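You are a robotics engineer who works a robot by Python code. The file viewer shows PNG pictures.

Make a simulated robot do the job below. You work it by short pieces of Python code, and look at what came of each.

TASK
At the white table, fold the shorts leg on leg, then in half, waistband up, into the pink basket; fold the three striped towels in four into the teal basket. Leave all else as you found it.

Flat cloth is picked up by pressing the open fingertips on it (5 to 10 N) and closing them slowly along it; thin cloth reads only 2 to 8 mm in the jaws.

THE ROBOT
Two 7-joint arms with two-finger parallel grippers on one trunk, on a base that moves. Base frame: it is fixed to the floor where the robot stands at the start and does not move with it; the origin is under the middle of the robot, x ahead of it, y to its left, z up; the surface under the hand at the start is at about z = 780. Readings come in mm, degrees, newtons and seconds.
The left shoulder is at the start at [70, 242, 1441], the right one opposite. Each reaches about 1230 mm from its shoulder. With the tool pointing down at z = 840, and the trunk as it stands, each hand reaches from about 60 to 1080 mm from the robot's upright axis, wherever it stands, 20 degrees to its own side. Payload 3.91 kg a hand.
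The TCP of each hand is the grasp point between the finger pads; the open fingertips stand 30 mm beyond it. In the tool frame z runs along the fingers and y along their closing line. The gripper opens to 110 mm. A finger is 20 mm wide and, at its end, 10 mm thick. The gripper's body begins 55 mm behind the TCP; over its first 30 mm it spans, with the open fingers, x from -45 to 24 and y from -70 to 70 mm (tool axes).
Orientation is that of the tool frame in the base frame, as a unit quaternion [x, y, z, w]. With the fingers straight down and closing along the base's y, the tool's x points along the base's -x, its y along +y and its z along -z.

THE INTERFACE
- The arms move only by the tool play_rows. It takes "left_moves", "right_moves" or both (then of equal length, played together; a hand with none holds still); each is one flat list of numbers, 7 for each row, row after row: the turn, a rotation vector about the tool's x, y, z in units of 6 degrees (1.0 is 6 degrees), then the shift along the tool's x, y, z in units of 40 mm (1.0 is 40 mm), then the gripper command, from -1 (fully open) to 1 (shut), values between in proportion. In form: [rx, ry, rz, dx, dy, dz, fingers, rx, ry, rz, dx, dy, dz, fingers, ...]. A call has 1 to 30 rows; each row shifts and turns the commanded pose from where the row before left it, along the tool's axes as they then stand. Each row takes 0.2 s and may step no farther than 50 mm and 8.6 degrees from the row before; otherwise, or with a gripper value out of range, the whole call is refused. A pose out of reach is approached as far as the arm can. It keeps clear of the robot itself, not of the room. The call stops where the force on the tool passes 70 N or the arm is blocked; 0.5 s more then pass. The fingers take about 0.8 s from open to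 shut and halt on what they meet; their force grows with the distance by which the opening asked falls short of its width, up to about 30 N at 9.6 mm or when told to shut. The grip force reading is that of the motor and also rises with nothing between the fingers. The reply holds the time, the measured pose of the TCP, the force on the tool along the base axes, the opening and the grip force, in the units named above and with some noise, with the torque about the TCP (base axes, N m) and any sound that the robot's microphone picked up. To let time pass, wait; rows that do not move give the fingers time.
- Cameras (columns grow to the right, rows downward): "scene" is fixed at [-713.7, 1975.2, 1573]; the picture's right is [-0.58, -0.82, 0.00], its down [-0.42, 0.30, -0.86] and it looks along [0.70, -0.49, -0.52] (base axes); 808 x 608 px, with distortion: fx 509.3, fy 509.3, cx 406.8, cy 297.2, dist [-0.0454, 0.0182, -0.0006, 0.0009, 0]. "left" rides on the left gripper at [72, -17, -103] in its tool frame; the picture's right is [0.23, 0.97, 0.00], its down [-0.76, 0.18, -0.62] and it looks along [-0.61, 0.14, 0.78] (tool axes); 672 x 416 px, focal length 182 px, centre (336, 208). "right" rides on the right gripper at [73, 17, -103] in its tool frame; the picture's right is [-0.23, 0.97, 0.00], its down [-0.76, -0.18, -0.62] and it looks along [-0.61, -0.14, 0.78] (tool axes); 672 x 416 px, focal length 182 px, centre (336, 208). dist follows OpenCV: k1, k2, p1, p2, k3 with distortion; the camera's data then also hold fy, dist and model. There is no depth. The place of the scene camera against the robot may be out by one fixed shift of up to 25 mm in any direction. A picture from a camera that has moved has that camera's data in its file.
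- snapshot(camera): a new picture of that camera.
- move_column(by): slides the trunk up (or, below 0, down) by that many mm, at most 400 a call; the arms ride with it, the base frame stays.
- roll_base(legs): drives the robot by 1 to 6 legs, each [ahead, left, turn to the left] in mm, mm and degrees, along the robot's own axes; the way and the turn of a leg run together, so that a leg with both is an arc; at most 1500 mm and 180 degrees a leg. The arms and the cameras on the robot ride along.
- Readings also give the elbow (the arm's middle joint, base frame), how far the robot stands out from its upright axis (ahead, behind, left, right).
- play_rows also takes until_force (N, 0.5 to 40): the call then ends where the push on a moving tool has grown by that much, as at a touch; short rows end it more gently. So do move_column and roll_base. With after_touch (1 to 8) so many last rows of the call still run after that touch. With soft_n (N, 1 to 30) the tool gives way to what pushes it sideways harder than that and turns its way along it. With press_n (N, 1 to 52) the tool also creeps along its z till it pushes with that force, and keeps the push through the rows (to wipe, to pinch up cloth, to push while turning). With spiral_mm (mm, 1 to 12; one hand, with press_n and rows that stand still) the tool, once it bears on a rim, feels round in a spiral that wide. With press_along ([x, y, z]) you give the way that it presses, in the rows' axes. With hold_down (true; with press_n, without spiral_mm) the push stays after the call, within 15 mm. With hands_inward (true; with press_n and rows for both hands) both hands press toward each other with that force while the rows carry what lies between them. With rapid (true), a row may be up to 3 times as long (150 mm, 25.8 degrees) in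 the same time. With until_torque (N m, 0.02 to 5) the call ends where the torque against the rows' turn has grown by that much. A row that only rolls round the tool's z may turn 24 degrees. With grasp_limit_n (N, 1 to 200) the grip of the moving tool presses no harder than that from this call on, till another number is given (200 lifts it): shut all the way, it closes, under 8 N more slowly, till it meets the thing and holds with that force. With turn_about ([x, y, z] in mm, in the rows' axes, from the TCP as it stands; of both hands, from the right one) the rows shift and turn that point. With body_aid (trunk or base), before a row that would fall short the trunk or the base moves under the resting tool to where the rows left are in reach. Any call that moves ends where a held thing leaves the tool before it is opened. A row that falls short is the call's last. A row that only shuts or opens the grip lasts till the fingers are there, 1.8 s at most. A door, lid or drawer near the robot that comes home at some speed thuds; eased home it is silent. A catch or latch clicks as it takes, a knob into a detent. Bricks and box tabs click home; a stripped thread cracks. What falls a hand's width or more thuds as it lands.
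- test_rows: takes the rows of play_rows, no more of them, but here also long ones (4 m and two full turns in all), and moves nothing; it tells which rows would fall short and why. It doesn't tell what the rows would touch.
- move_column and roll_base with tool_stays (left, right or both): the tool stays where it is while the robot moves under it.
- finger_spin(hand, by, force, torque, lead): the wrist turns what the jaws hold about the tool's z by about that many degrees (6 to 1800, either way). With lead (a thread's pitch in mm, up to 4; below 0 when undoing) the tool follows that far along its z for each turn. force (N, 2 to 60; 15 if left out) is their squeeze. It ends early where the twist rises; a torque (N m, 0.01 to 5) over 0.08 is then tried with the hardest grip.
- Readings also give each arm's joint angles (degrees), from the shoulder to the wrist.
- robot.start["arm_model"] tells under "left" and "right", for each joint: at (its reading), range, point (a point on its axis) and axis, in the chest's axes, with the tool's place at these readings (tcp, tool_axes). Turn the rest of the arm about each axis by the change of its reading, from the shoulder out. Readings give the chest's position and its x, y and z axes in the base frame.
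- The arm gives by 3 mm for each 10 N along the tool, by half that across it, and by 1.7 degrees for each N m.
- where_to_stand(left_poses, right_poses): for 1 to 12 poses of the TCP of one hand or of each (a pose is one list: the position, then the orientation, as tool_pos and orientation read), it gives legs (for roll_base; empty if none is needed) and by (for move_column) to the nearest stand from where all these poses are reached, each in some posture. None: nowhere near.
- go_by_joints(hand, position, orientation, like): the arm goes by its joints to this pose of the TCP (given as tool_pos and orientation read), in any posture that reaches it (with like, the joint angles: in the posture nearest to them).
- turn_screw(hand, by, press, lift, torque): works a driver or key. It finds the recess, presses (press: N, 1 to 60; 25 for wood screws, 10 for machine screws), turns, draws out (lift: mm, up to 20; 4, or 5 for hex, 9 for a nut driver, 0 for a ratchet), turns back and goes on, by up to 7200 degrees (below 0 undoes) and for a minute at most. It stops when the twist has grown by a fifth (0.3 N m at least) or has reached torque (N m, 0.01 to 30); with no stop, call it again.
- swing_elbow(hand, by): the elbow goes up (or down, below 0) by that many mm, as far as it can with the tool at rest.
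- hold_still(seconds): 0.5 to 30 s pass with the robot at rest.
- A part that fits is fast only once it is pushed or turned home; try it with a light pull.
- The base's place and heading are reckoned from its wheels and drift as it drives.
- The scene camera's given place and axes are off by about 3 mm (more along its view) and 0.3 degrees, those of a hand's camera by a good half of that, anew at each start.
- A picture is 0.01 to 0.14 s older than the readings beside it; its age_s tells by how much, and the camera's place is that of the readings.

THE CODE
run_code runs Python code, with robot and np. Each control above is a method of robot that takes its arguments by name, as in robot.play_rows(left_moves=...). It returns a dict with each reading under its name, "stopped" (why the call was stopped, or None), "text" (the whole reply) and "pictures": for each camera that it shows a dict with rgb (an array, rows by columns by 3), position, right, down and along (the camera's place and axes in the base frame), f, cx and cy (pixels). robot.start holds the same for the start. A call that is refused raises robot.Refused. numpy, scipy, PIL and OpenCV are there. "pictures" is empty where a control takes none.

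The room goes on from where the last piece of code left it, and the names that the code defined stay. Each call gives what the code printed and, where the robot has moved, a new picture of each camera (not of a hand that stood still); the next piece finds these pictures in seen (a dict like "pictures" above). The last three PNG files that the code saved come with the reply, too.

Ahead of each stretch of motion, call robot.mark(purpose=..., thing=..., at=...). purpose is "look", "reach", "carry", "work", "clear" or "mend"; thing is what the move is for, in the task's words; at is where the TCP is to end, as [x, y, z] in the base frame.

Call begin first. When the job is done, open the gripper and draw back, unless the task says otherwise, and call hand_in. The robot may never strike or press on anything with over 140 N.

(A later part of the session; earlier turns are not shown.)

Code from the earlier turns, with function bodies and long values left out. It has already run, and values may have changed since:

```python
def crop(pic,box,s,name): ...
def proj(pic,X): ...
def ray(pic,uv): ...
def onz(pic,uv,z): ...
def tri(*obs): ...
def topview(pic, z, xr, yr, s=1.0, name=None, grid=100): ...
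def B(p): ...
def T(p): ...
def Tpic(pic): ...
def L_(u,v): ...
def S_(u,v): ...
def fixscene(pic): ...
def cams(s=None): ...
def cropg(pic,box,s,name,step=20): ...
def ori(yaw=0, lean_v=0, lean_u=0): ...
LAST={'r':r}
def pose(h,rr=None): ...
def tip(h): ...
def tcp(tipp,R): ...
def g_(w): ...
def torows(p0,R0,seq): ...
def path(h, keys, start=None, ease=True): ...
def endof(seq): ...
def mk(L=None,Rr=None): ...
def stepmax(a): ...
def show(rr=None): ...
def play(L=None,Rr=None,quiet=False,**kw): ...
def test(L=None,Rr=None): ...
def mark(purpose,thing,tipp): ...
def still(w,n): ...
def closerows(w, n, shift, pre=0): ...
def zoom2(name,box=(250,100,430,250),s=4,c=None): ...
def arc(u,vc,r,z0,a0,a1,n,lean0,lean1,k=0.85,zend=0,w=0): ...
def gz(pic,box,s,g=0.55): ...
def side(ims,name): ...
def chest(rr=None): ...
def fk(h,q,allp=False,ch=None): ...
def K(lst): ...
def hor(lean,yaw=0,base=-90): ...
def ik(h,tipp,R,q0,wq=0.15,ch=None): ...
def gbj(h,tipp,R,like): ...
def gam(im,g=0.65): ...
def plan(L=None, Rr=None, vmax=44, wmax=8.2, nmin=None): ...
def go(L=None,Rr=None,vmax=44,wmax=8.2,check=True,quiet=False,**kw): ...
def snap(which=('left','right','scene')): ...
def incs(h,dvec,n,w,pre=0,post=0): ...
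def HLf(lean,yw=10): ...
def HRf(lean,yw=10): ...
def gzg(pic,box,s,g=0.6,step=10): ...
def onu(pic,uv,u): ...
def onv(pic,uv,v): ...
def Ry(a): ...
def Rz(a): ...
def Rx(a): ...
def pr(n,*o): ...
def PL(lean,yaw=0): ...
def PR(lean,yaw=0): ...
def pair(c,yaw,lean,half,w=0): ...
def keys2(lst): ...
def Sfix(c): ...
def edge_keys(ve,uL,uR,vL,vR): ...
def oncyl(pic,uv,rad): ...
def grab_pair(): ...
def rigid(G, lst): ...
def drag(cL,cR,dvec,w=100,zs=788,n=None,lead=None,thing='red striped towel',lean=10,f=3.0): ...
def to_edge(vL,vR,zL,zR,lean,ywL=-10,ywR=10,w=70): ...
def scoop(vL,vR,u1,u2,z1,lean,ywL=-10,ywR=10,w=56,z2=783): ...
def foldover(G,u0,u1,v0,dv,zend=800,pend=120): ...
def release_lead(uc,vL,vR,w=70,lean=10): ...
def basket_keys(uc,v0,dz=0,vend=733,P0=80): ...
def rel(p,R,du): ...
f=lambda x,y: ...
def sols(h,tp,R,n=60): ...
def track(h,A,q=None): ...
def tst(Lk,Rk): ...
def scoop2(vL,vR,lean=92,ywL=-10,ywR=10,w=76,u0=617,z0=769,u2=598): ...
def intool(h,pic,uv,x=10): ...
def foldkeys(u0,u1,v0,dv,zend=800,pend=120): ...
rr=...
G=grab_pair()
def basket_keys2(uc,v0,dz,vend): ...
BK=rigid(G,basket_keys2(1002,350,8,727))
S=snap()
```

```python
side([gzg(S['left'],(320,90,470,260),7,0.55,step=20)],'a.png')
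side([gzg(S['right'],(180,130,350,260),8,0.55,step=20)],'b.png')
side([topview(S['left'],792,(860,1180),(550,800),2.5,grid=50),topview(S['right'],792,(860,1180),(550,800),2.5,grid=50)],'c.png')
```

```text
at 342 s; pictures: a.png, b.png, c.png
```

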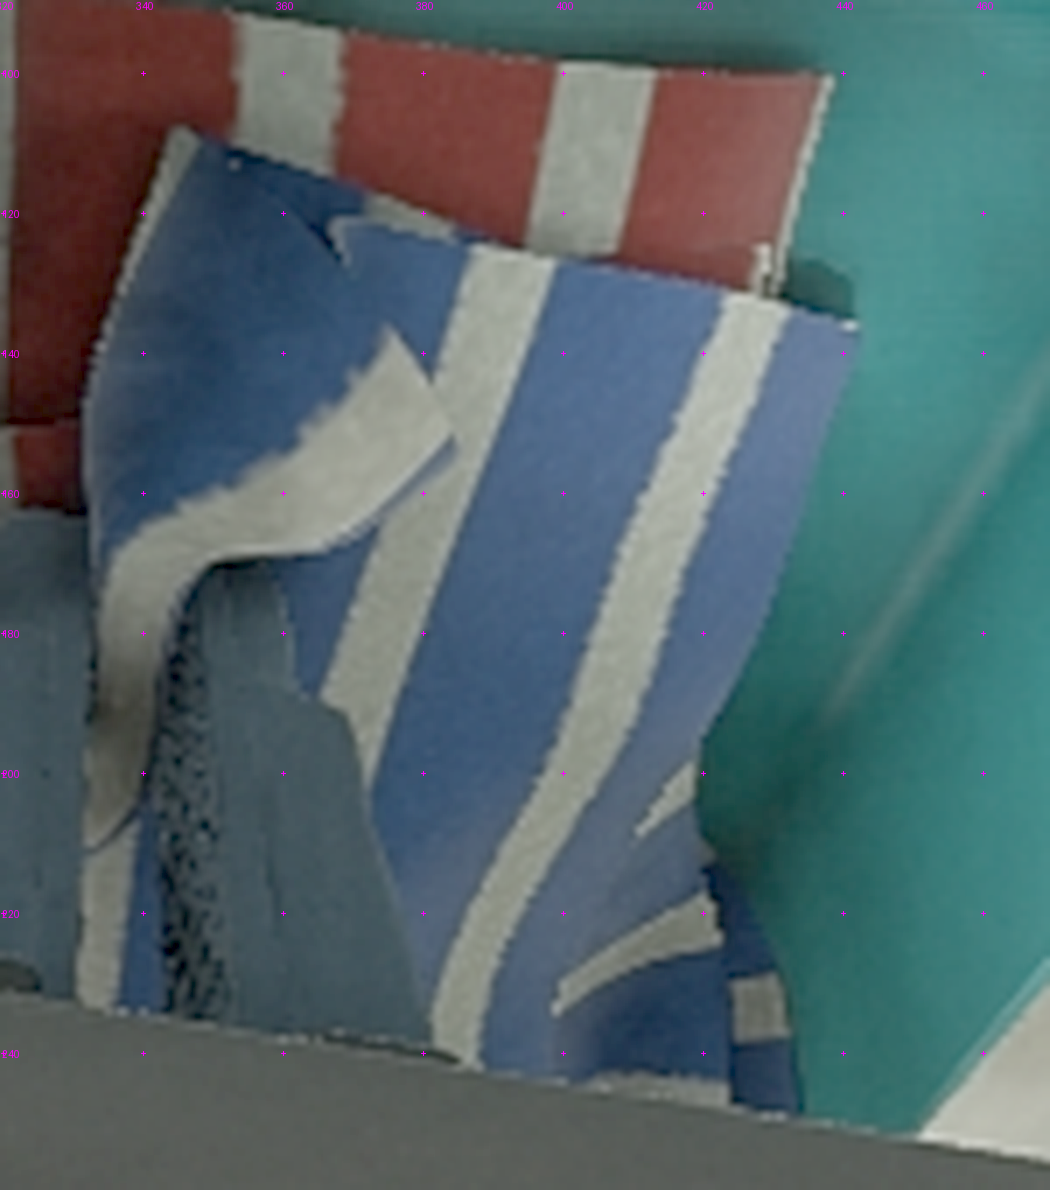

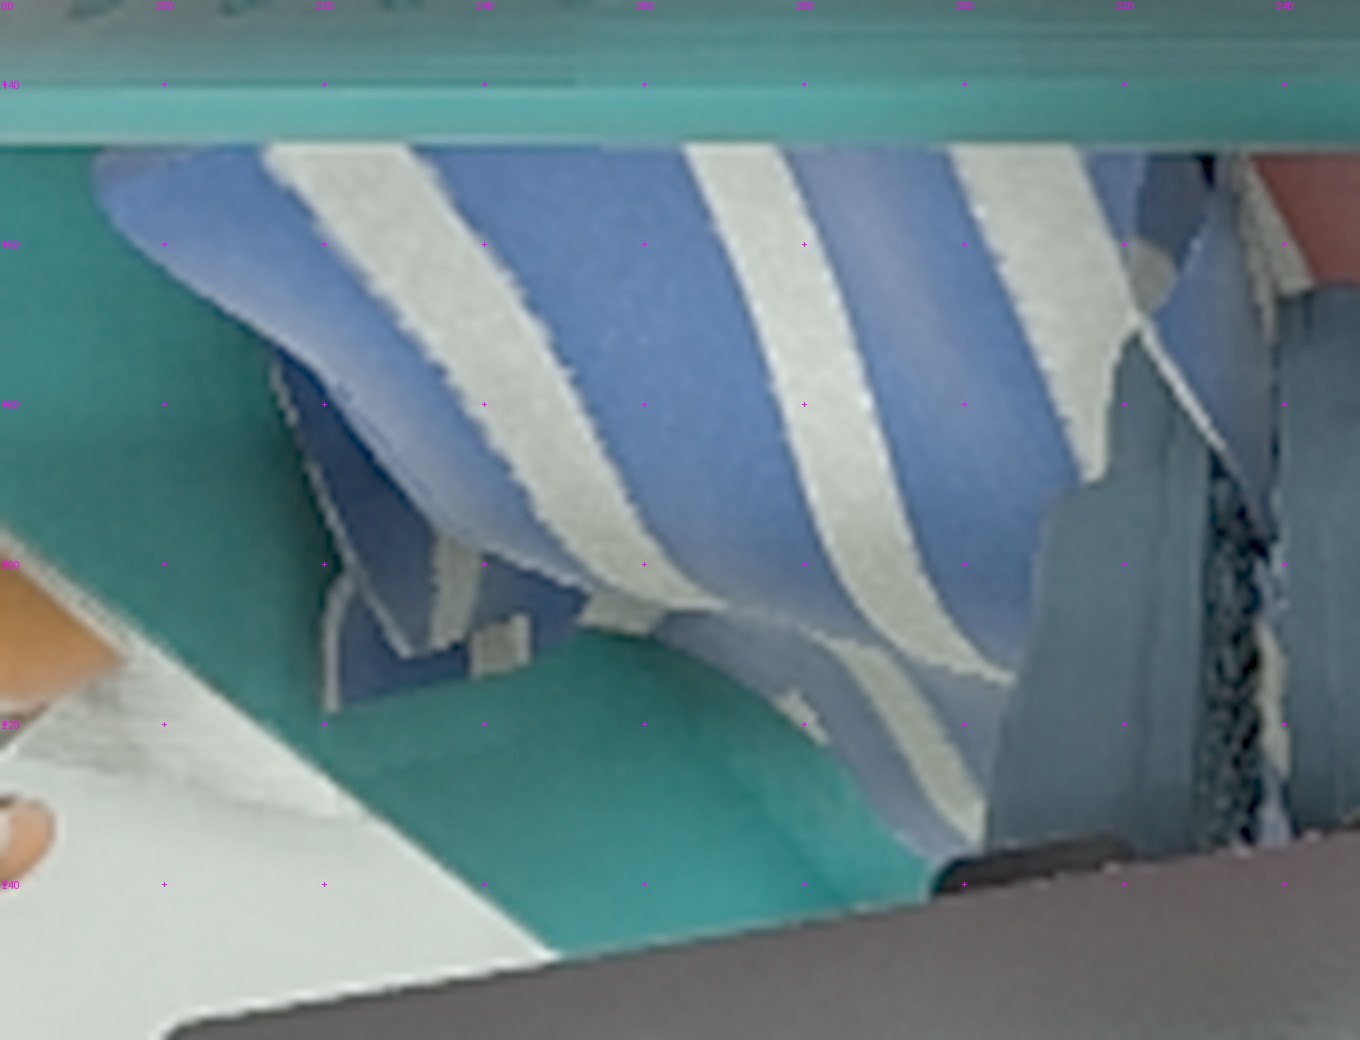

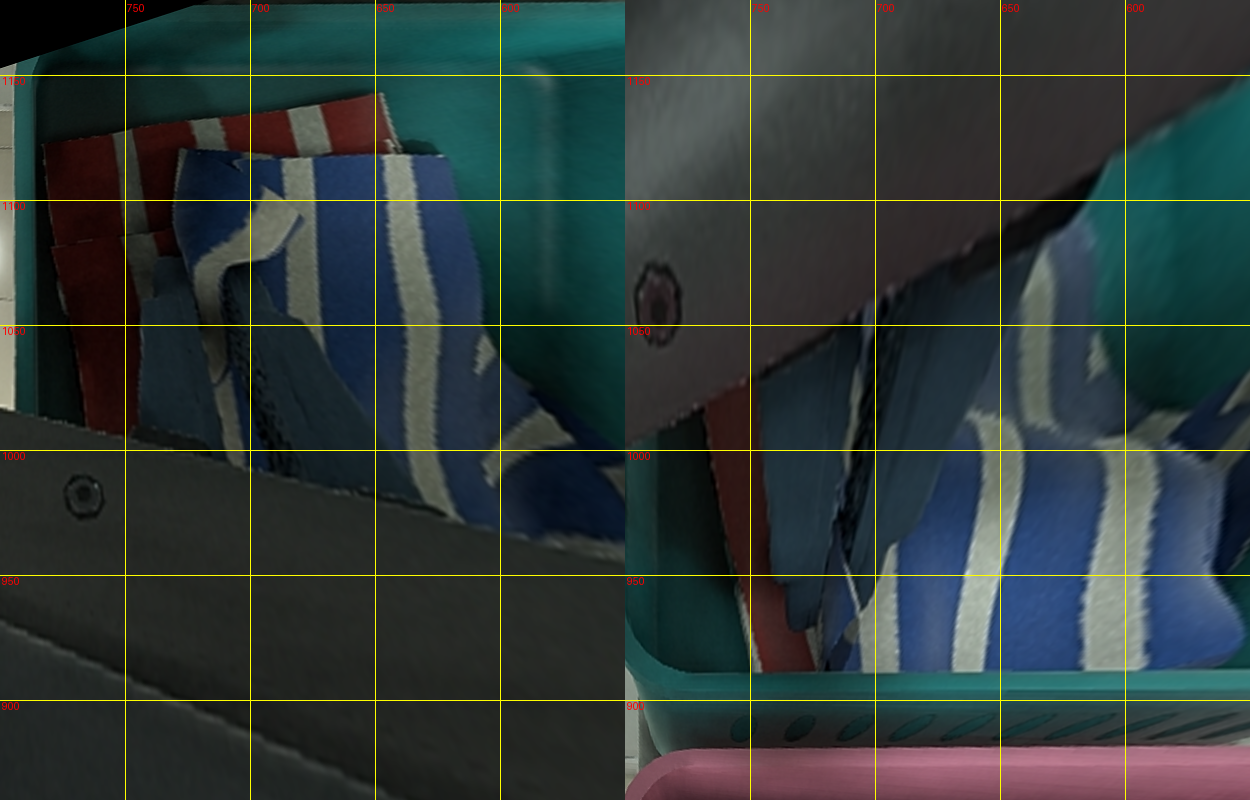

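```python
mark('mend','blue striped towel',(1002,640,975))
go(*rigid(G,[(4,(1002,700,865),-90,64,0),(8,(1002,662,935),-90,70,0),(12,(1002,640,975),-90,76,0)]))
S=snap()
side([gz(S['left'],(236,40,476,280),4,0.6),gz(S['right'],(196,40,436,280),4,0.6)],'a.png')
side([gz(S['scene'],(440,110,540,200),10,0.8)],'c.png')
```

```text
t 345.3 stopped: None
left tip [1073.   639.7  975.6] z [ 0.08 -0.06 -1.  ] y [ 0.02 -1.    0.06] F [-1.2  0.4 -0.3] w 9.9 gf 29.2 elbow [ 648.  954. 1233.] j [  60.   40.  -70.   86.   66.  -83. -137.]
right tip [930.1 639.9 974.3] z [ 0.24 -0.07 -0.97] y [-0.05  1.   -0.08] F [ 0.7 -0.1  0.3] w 4.4 gf 6.2 elbow [ 720.  176. 1129.] j [  54.    1.  -73.   86.   36. -100.   70.]
["left joints allow a turn about the tool's z of: [30.0, -220.0]", "right joints allow a turn about the tool's z of: [120.0, -260.0]", 'trunk travel left (down, up): [-888.0, 52.0]']
at 345 s; pictures: scene, right, left, a.png, c.png
```

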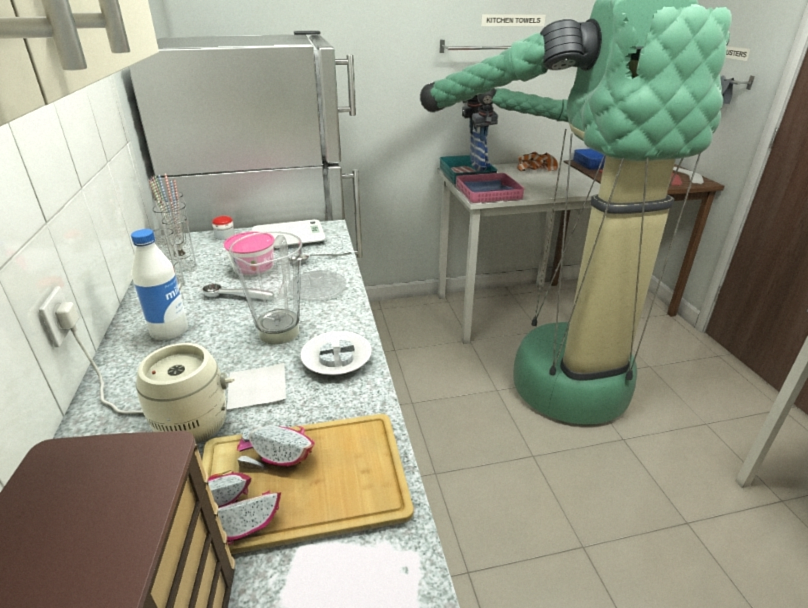

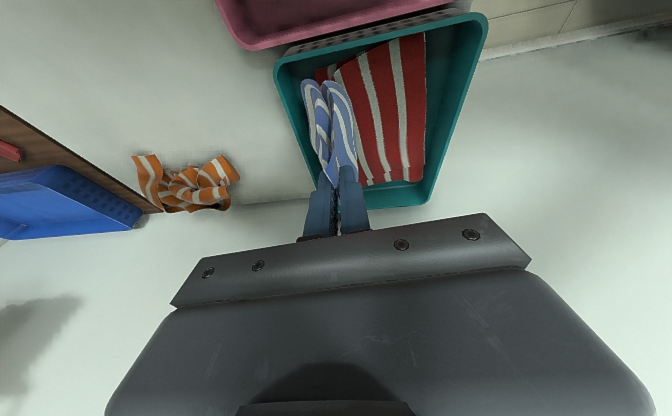

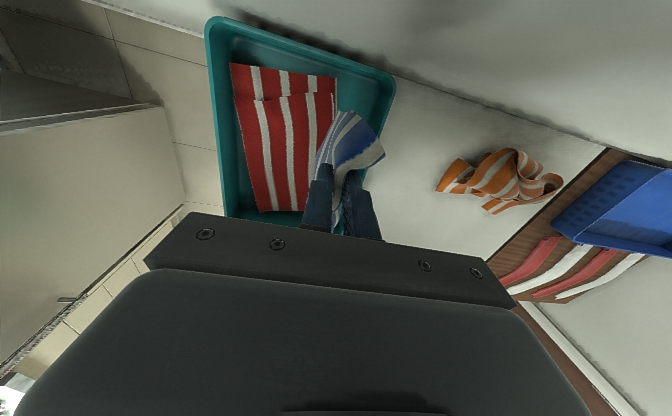

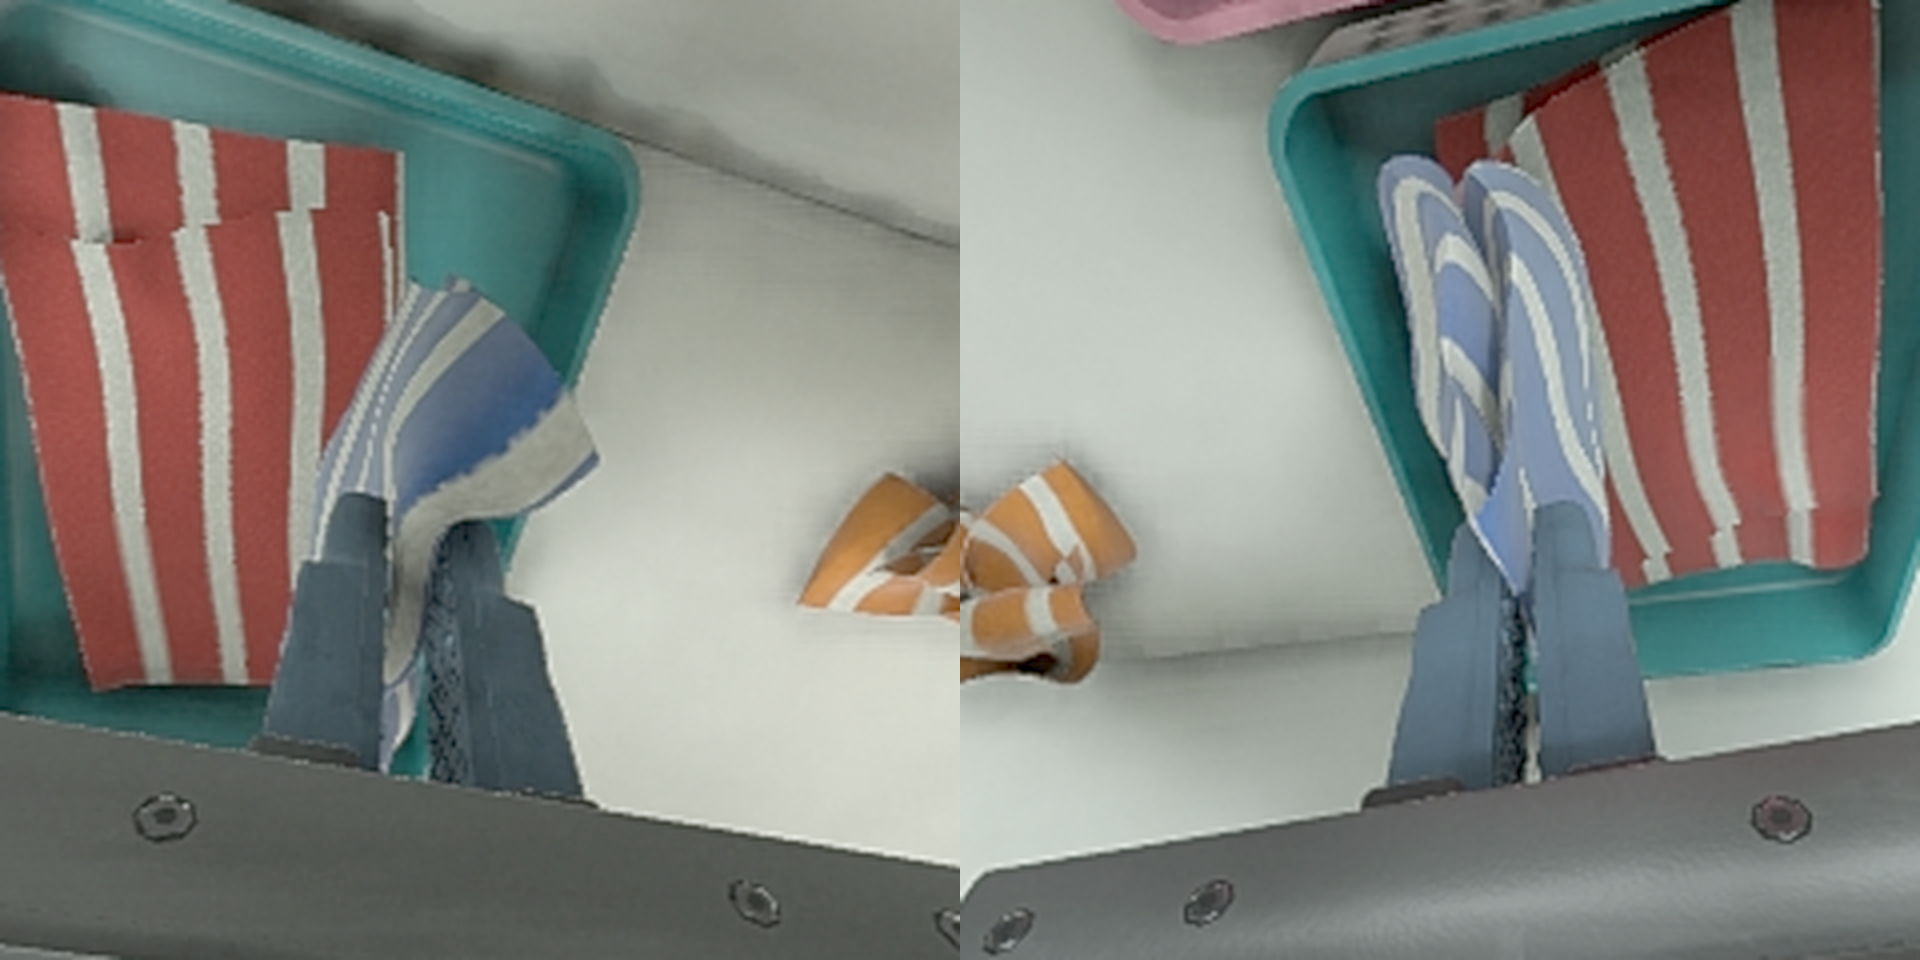

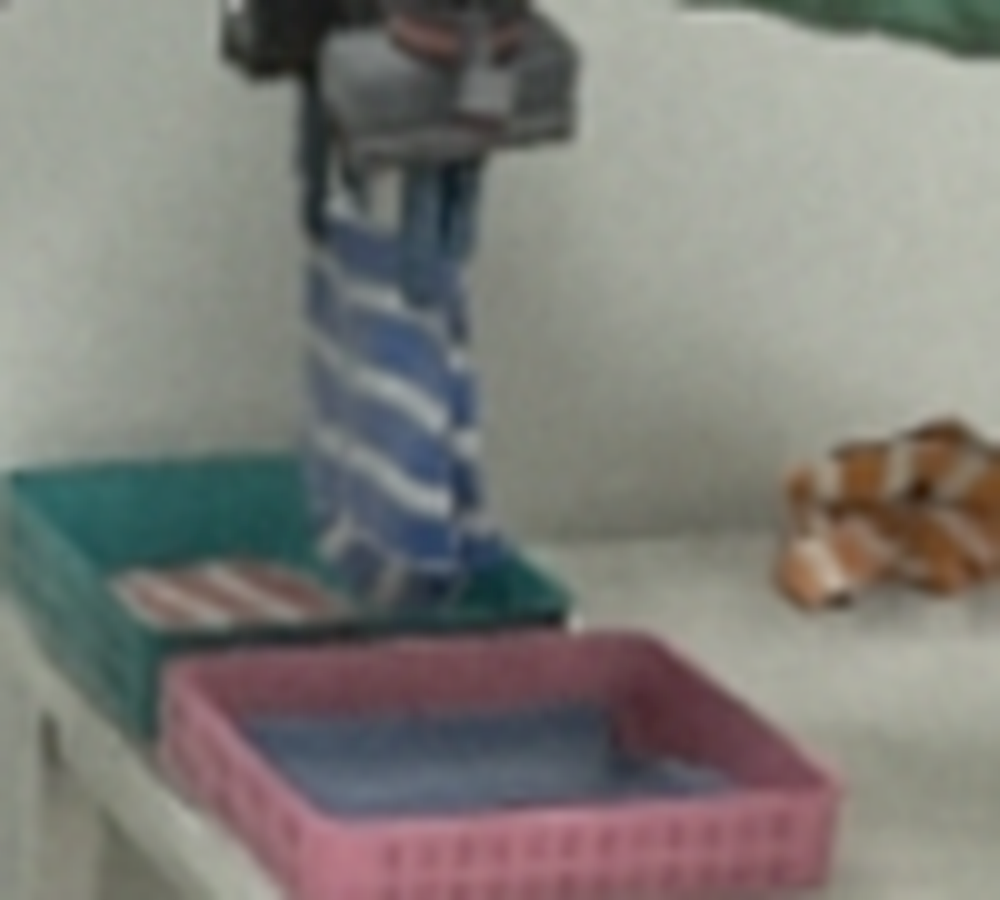

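```python
mark('mend','blue striped towel',(676,328,798))
K=rigid(G,[(5,(985,560,1003),-90,80,0),(10,(850,497,990),-90,84,0),(15,(705,478,945),-90,90,0),(18,(678,450,916),-90,94,0),(22,(676,405,900),-90,97,0),(26,(676,362,858),-90,100,0),(30,(676,328,798),-90,102,0)])
go(*K)
S=snap()
side([gz(S['left'],(136,0,536,300),2,0.7),gz(S['right'],(136,0,536,300),2,0.7)],'a.png')
side([topview(S['left'],787,(540,860),(240,540),2.4,grid=50),topview(S['right'],787,(540,860),(240,540),2.4,grid=50)],'b.png')
side([gz(S['scene'],(500,150,620,230),9,0.8)],'c.png')
```

```text
t 352.5 stopped: None
left tip [748.  327.9 796.5] z [ 0.09  0.38 -0.92] y [ 0.02 -0.93 -0.38] F [-0.9 -0.2  0.4] w 2.7 gf 7.2 elbow [ 690.  734. 1117.] j [  53.   14.  -99.   98.   46. -102.  -90.]
right tip [605.5 328.4 797. ] z [ 0.24  0.37 -0.9 ] y [-0.05  0.93  0.37] F [-0.1 -0.6  1.1] w 4.4 gf 5.8 elbow [ 429. -232. 1080.] j [ 20.  48. -78. 127.  19. -60.  82.]
["left joints allow a turn about the tool's z of: [90.0, -280.0]", "right joints allow a turn about the tool's z of: [160.0, -310.0]", 'trunk travel left (down, up): [-888.0, 52.0]']
at 353 s; pictures: scene, right, left, a.png, b.png, c.png
```

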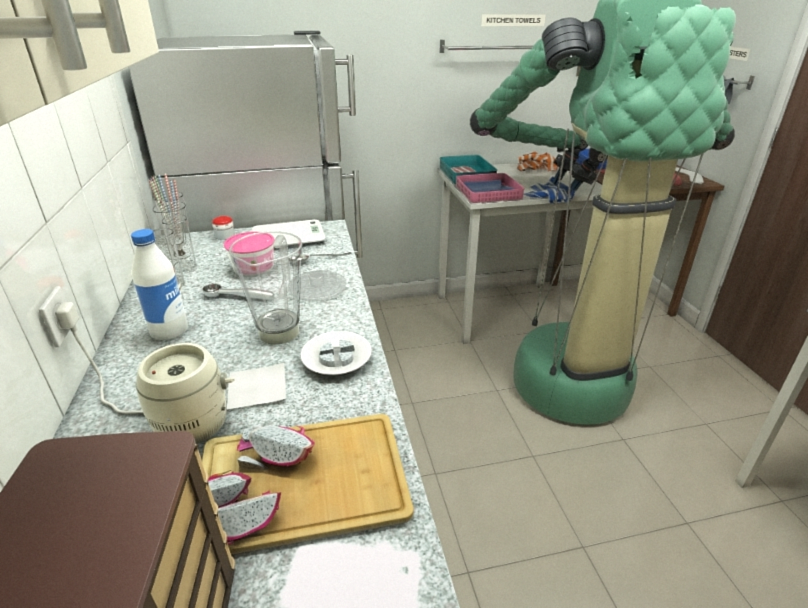

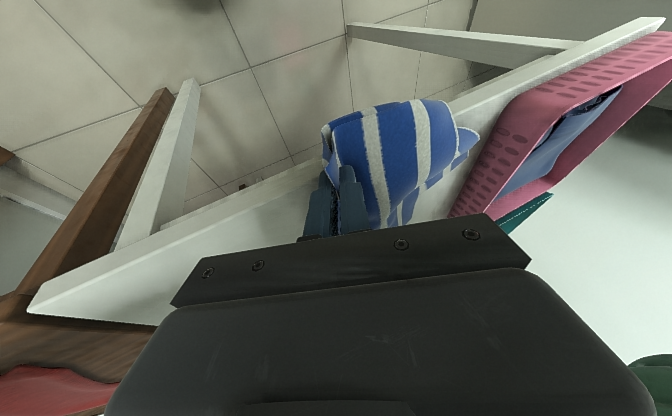

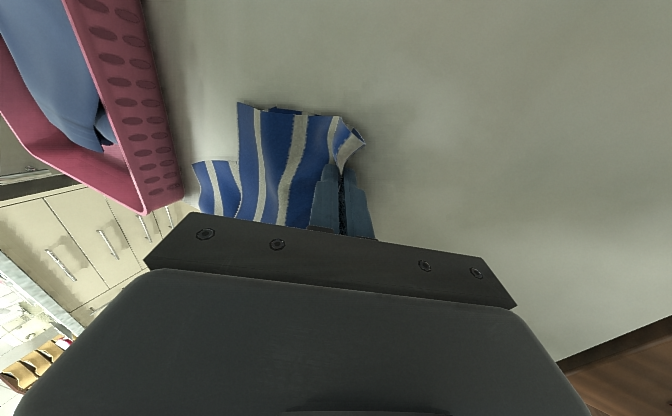

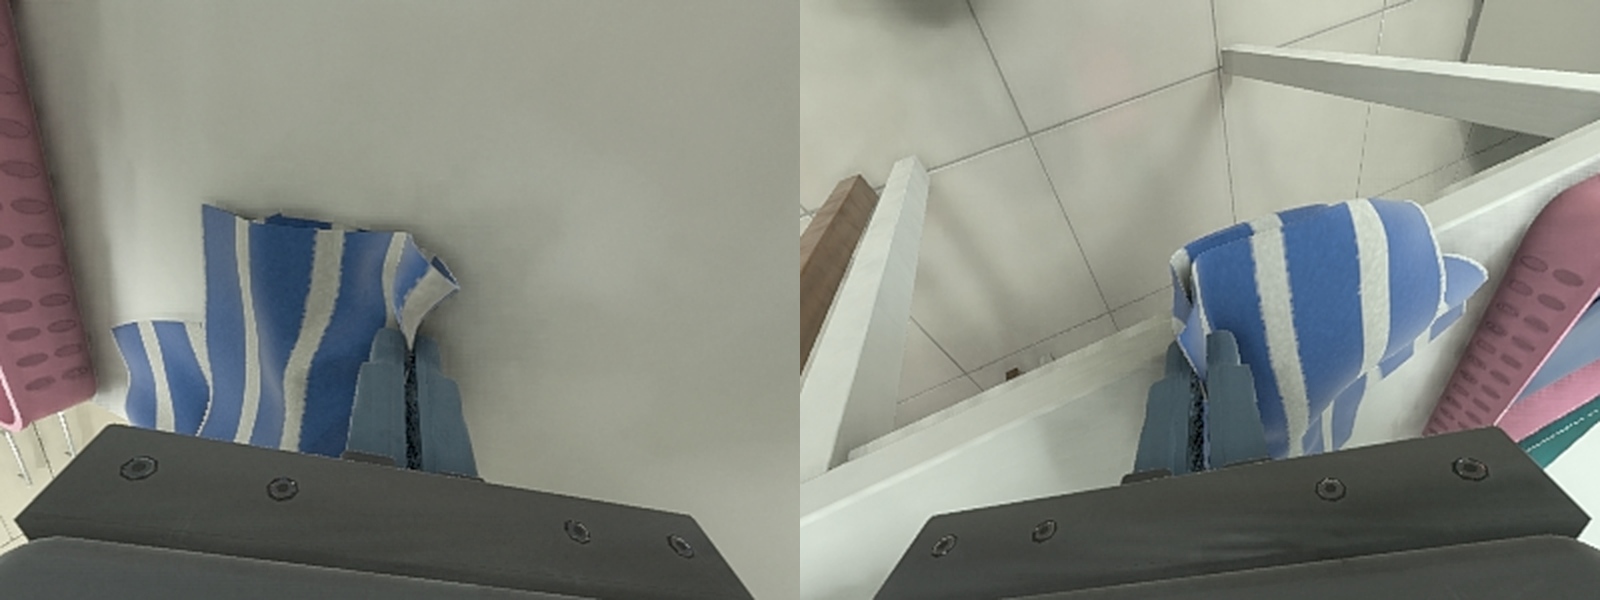

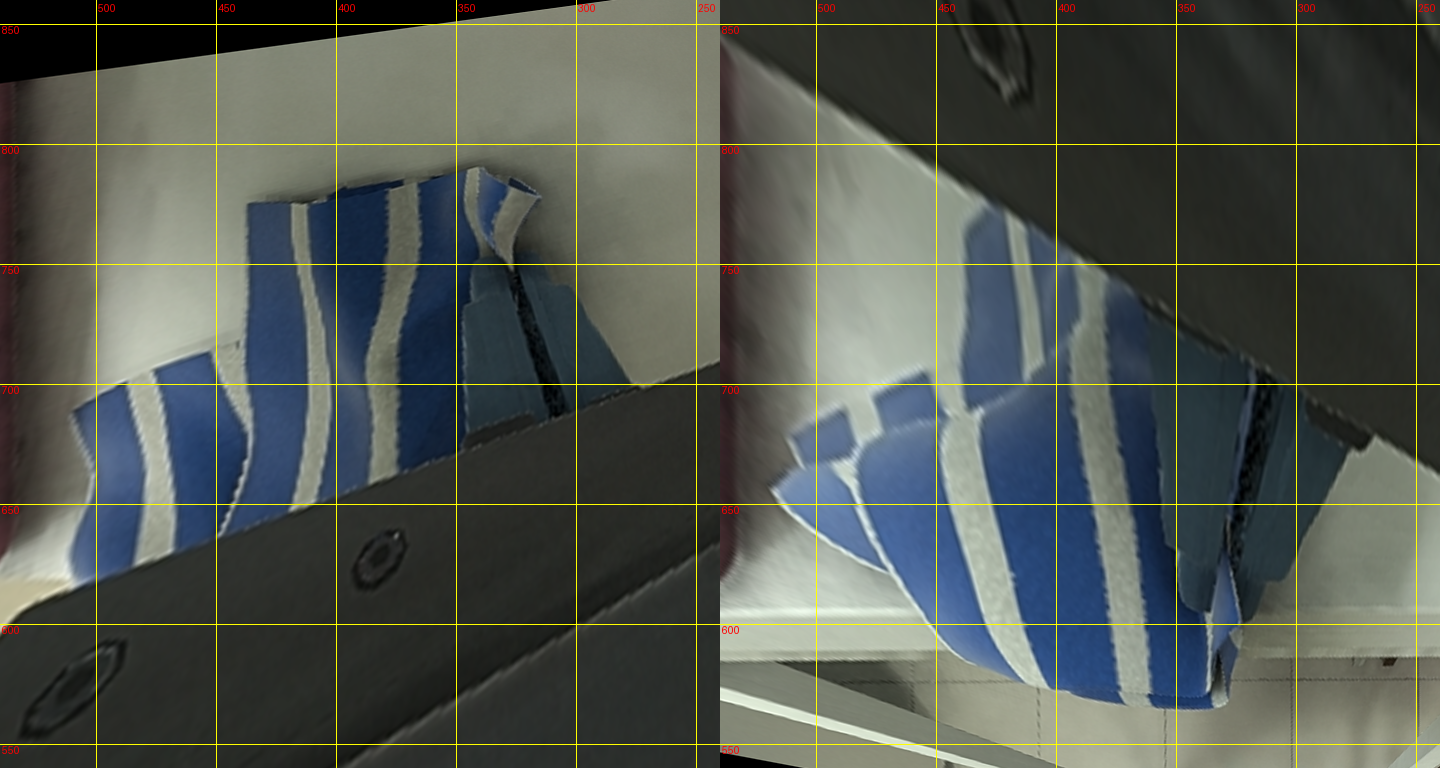

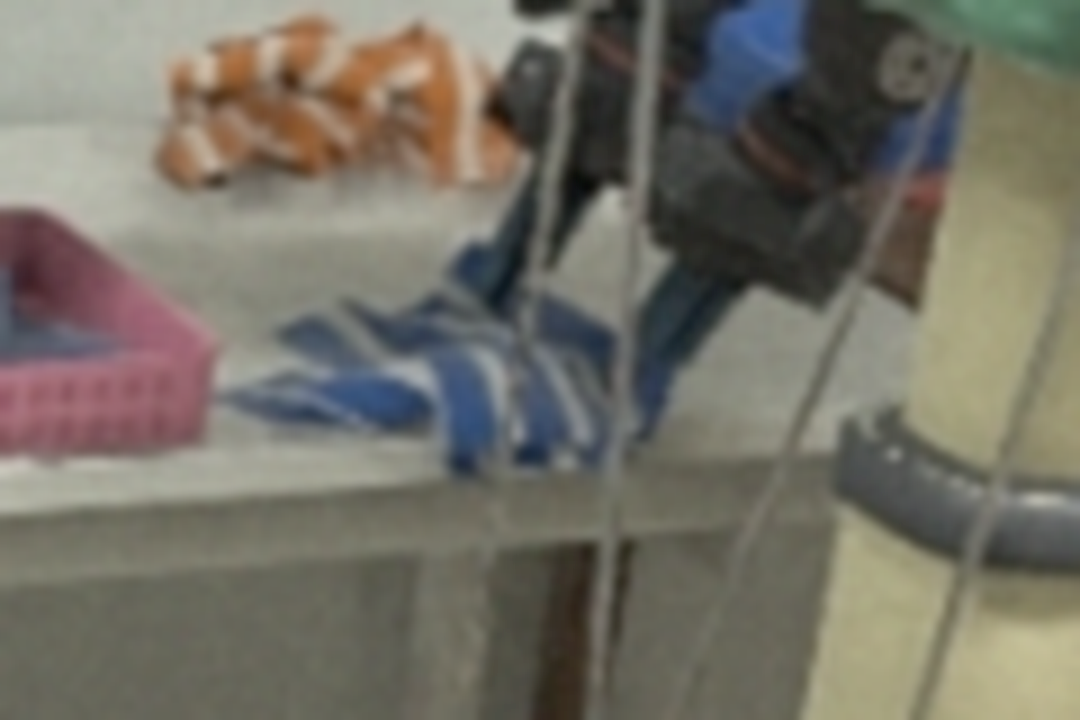

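```python
mark('mend','blue striped towel',(540,372,772))
Rl,Rr_=pose('left')[1],pose('right')[1]
Lk=[(2,(748,327,799),Rl,22),(6,(745,308,830),Rl,34),(13,(690,365,885),PL(18,-48),50),(20,(565,422,850),PL(60,-16),70),(26,(540,432,772),PL(92,-12),76)]
Rk=[(2,(605,327,799),Rr_,22),(6,(602,308,830),Rr_,34),(13,(555,285,850),PR(15,-32),50),(20,(533,303,820),PR(60,5),70),(26,(540,313,772),PR(92,12),76)]
go(Lk,Rk)
S=snap()
side([gz(S['left'],(236,60,436,260),5,0.6)],'a.png')
side([gz(S['right'],(236,60,436,260),5,0.6)],'b.png')
side([gz(S['scene'],(500,150,620,230),9,0.8)],'c.png')
```

```text
t 362.0 stopped: None
left tip [538.5 432.  772.5] z [ 0.98 -0.21  0.04] y [-0.04  0.01  1.  ] F [-1.7  0.   0.1] w 76.2 gf 0.2 elbow [274. 923. 989.] j [  1.  37. -86. 105. -96. -74.  24.]
right tip [539.2 312.7 771.6] z [0.98 0.21 0.04] y [ 0.04  0.01 -1.  ] F [ 0.5 -1.   1.1] w 76.8 gf 0.1 elbow [ 460. -141. 1018.] j [  25.   36. -117.  105.  -81.  -98.   26.]
["left joints allow a turn about the tool's z of: [230.0, -140.0]", "right joints allow a turn about the tool's z of: [140.0, -200.0]", 'trunk travel left (down, up): [-888.0, 52.0]']
at 362 s; pictures: scene, right, left, a.png, b.png, c.png
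```

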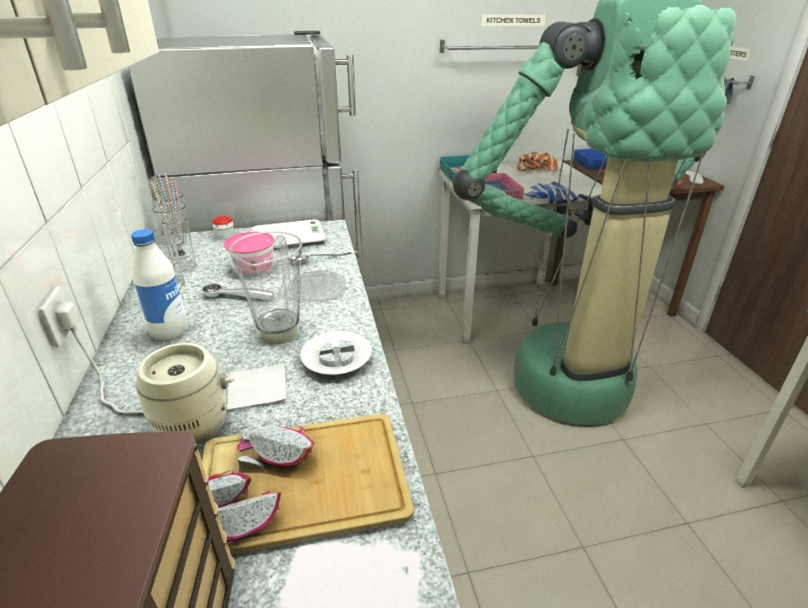

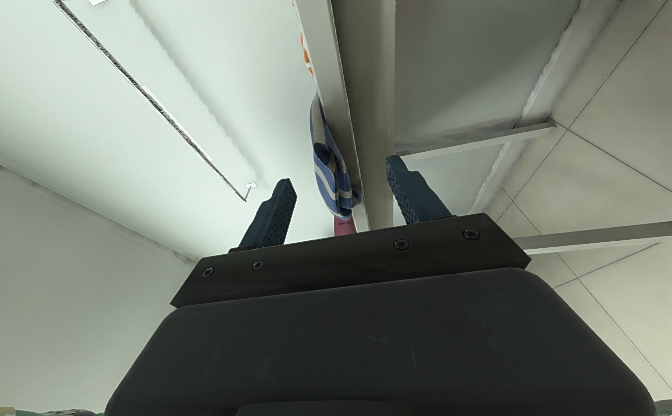

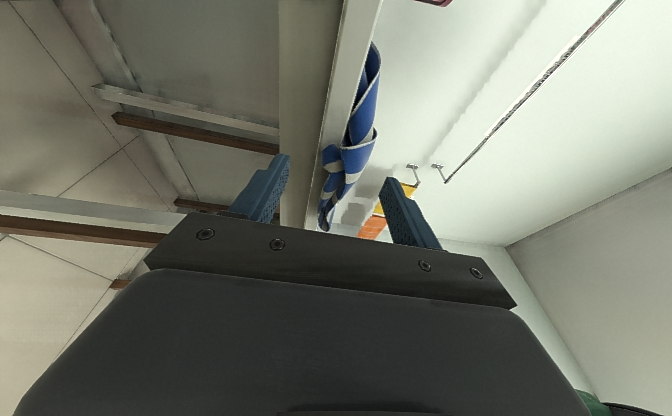

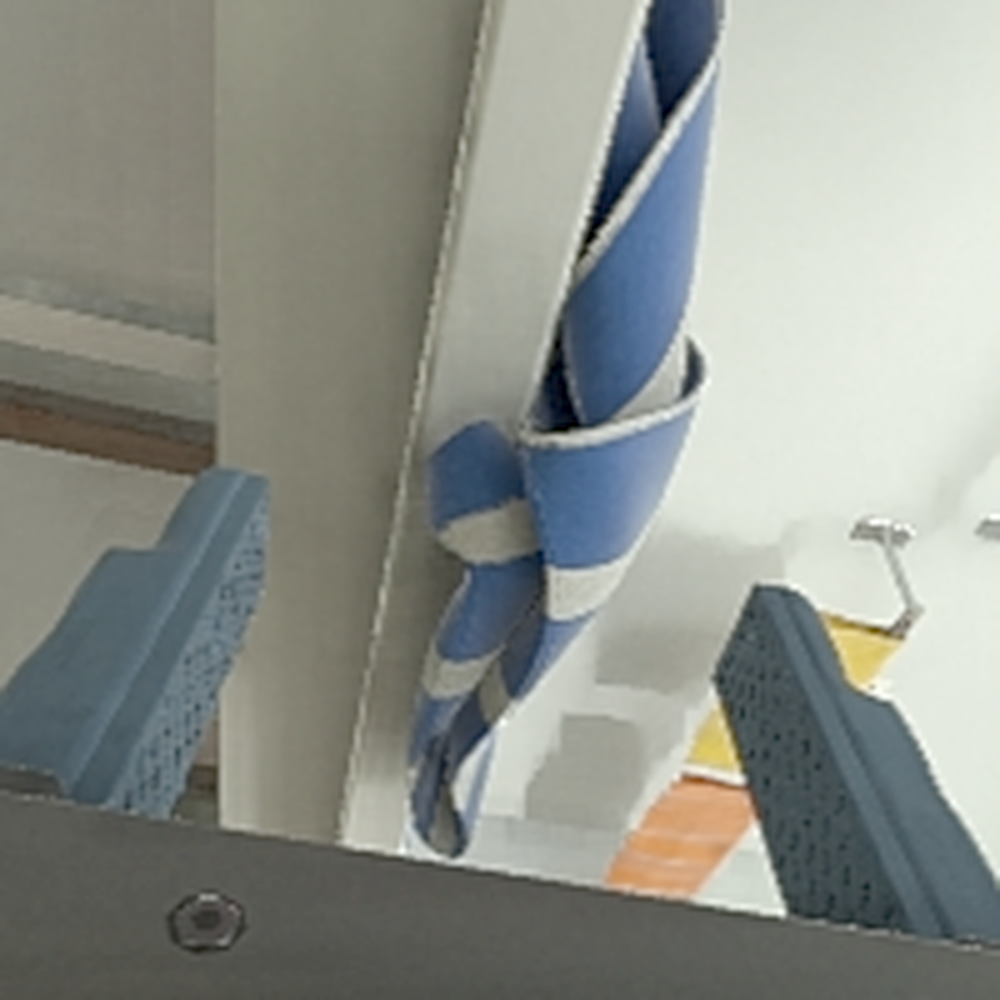

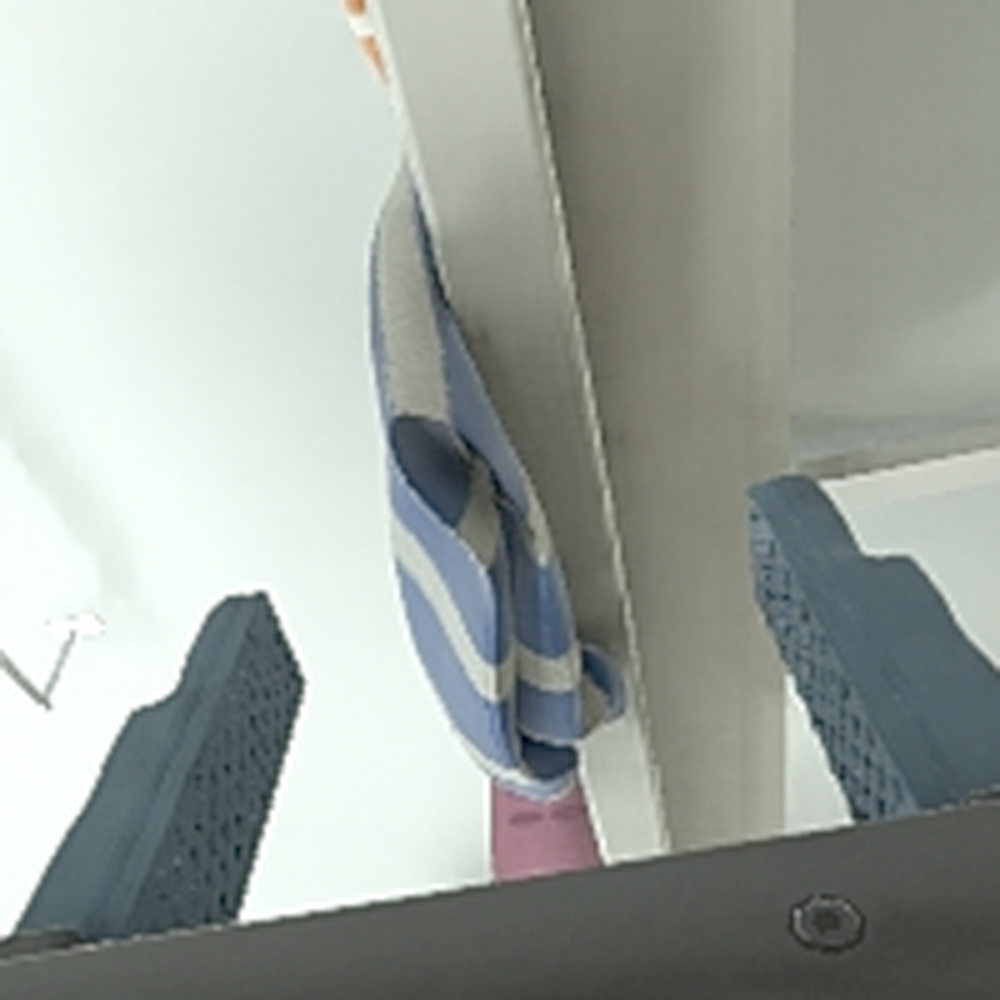

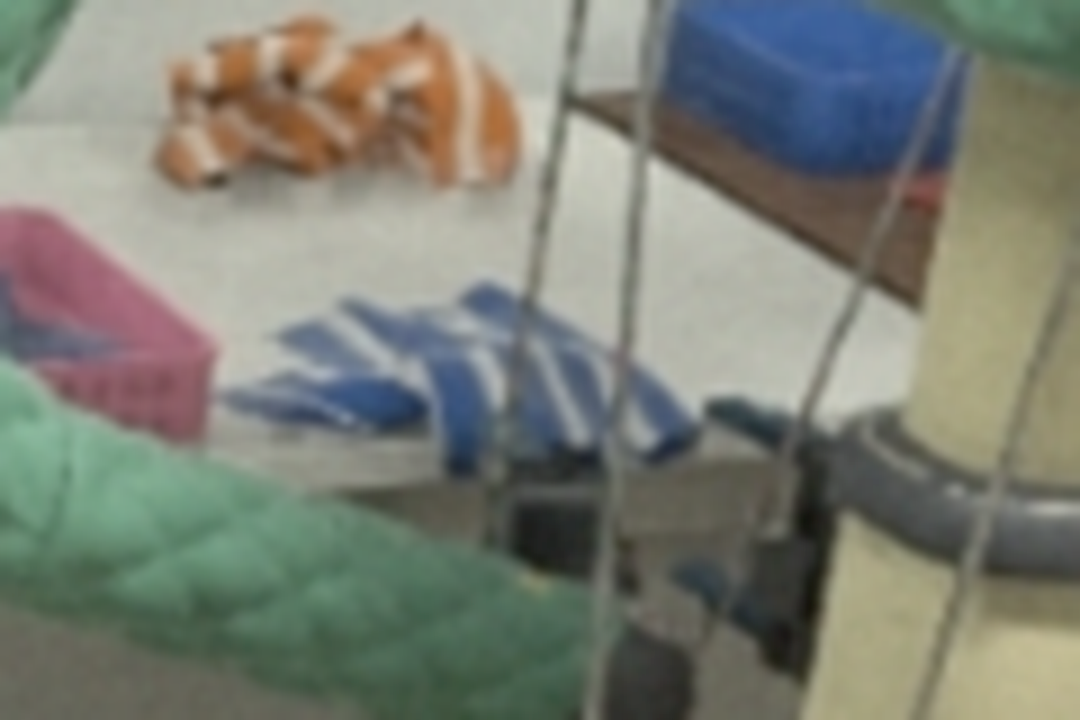

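```python
f=lambda x,y:(236+x/5,60+y/5)
pr('top loop end',(S['left'],f(522,435)),(S['right'],f(560,797)))
pr('bottom loop end',(S['left'],f(480,422)),(S['right'],f(600,650)))
pr('bottom loop low',(S['left'],f(432,470)),(S['right'],f(626,690)))
pr('fold corner',(S['left'],f(458,855)),(S['right'],f(410,418)))
pr('top stripe1',(S['left'],f(548,590)),(S['right'],f(522,775)))
pr('top stripe2',(S['left'],f(487,700)),(S['right'],f(500,680)))
pr('bot stripe2',(S['left'],f(430,680)),(S['right'],f(578,670)))
pr('bot stripe1',(S['left'],f(445,545)),(S['right'],f(600,715)))
side([topview(S['scene'],790,(540,860),(240,540),2.4,grid=50)],'b.png')
```

```text
top loop end [582.9 432.  778.6] 2.4
bottom loop end [619.1 411.4 767.2] 3.3
bottom loop low [599.5 408.8 759. ] 1.9
fold corner [570.8 297.  787.6] 4.0
top stripe1 [571.5 404.7 788. ] 0.9
top stripe2 [571.4 366.7 784.1] 0.1
bot stripe2 [572.6 369.2 767.6] 1.6
bot stripe1 [584.7 400.5 765.4] 1.0
at 362 s; pictures: b.png
```

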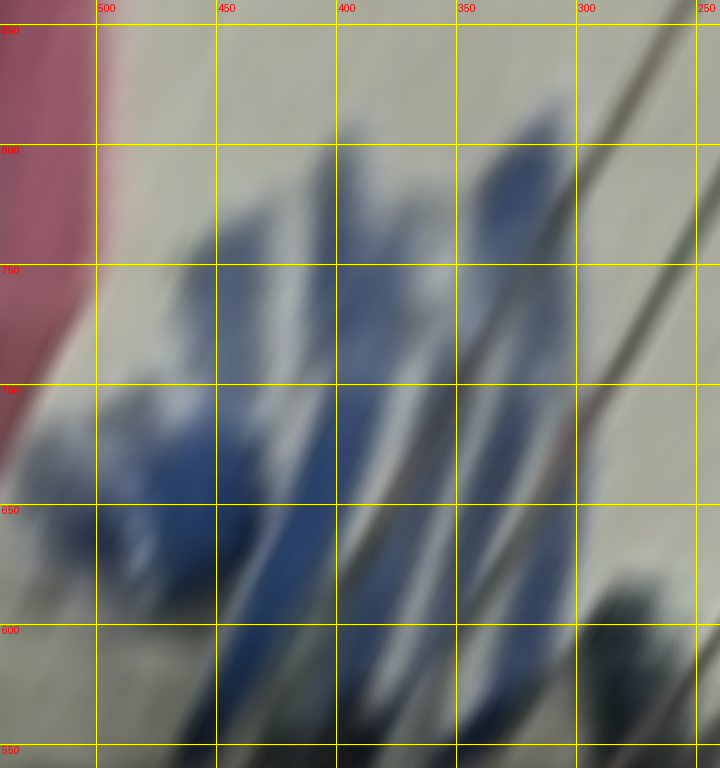

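```python
mark('mend','blue striped towel',(605,358,785))
def ks(v,R): return [(5,(607,v,776),R,84),(8,(605,v,780),R,56),(11,(605,v,785),R,20),(13,(605,v,785),R,0),(16,(605,v,785),R,0)]
go(ks(402,PL(92,-15)),ks(315,PR(92,15)))
S=snap()
side([gz(S['left'],(256,70,416,250),5,0.6),gz(S['right'],(256,70,416,250),5,0.6)],'a.png')
side([gz(S['scene'],(500,150,620,230),9,0.8)],'c.png')
```

```text
t 370.9 stopped: None
left tip [605.8 402.5 784.3] z [ 0.97 -0.26  0.03] y [-0.03  0.01  1.  ] F [-1.3  0.5  0.3] w 8.8 gf 16.1 elbow [310. 910. 982.] j [  5.  35. -84. 105. -91. -68.  22.]
right tip [605.1 314.2 784.5] z [0.97 0.26 0.03] y [ 0.03  0.01 -1.  ] F [ 0.6 -0.8  2. ] w 3.7 gf 29.6 elbow [ 493. -154. 1043.] j [  30.   37. -116.  106.  -78.  -91.   28.]
["left joints allow a turn about the tool's z of: [190.0, -150.0]", "right joints allow a turn about the tool's z of: [140.0, -210.0]", 'trunk travel left (down, up): [-888.0, 52.0]']
at 371 s; pictures: scene, right, left, a.png, c.png
```

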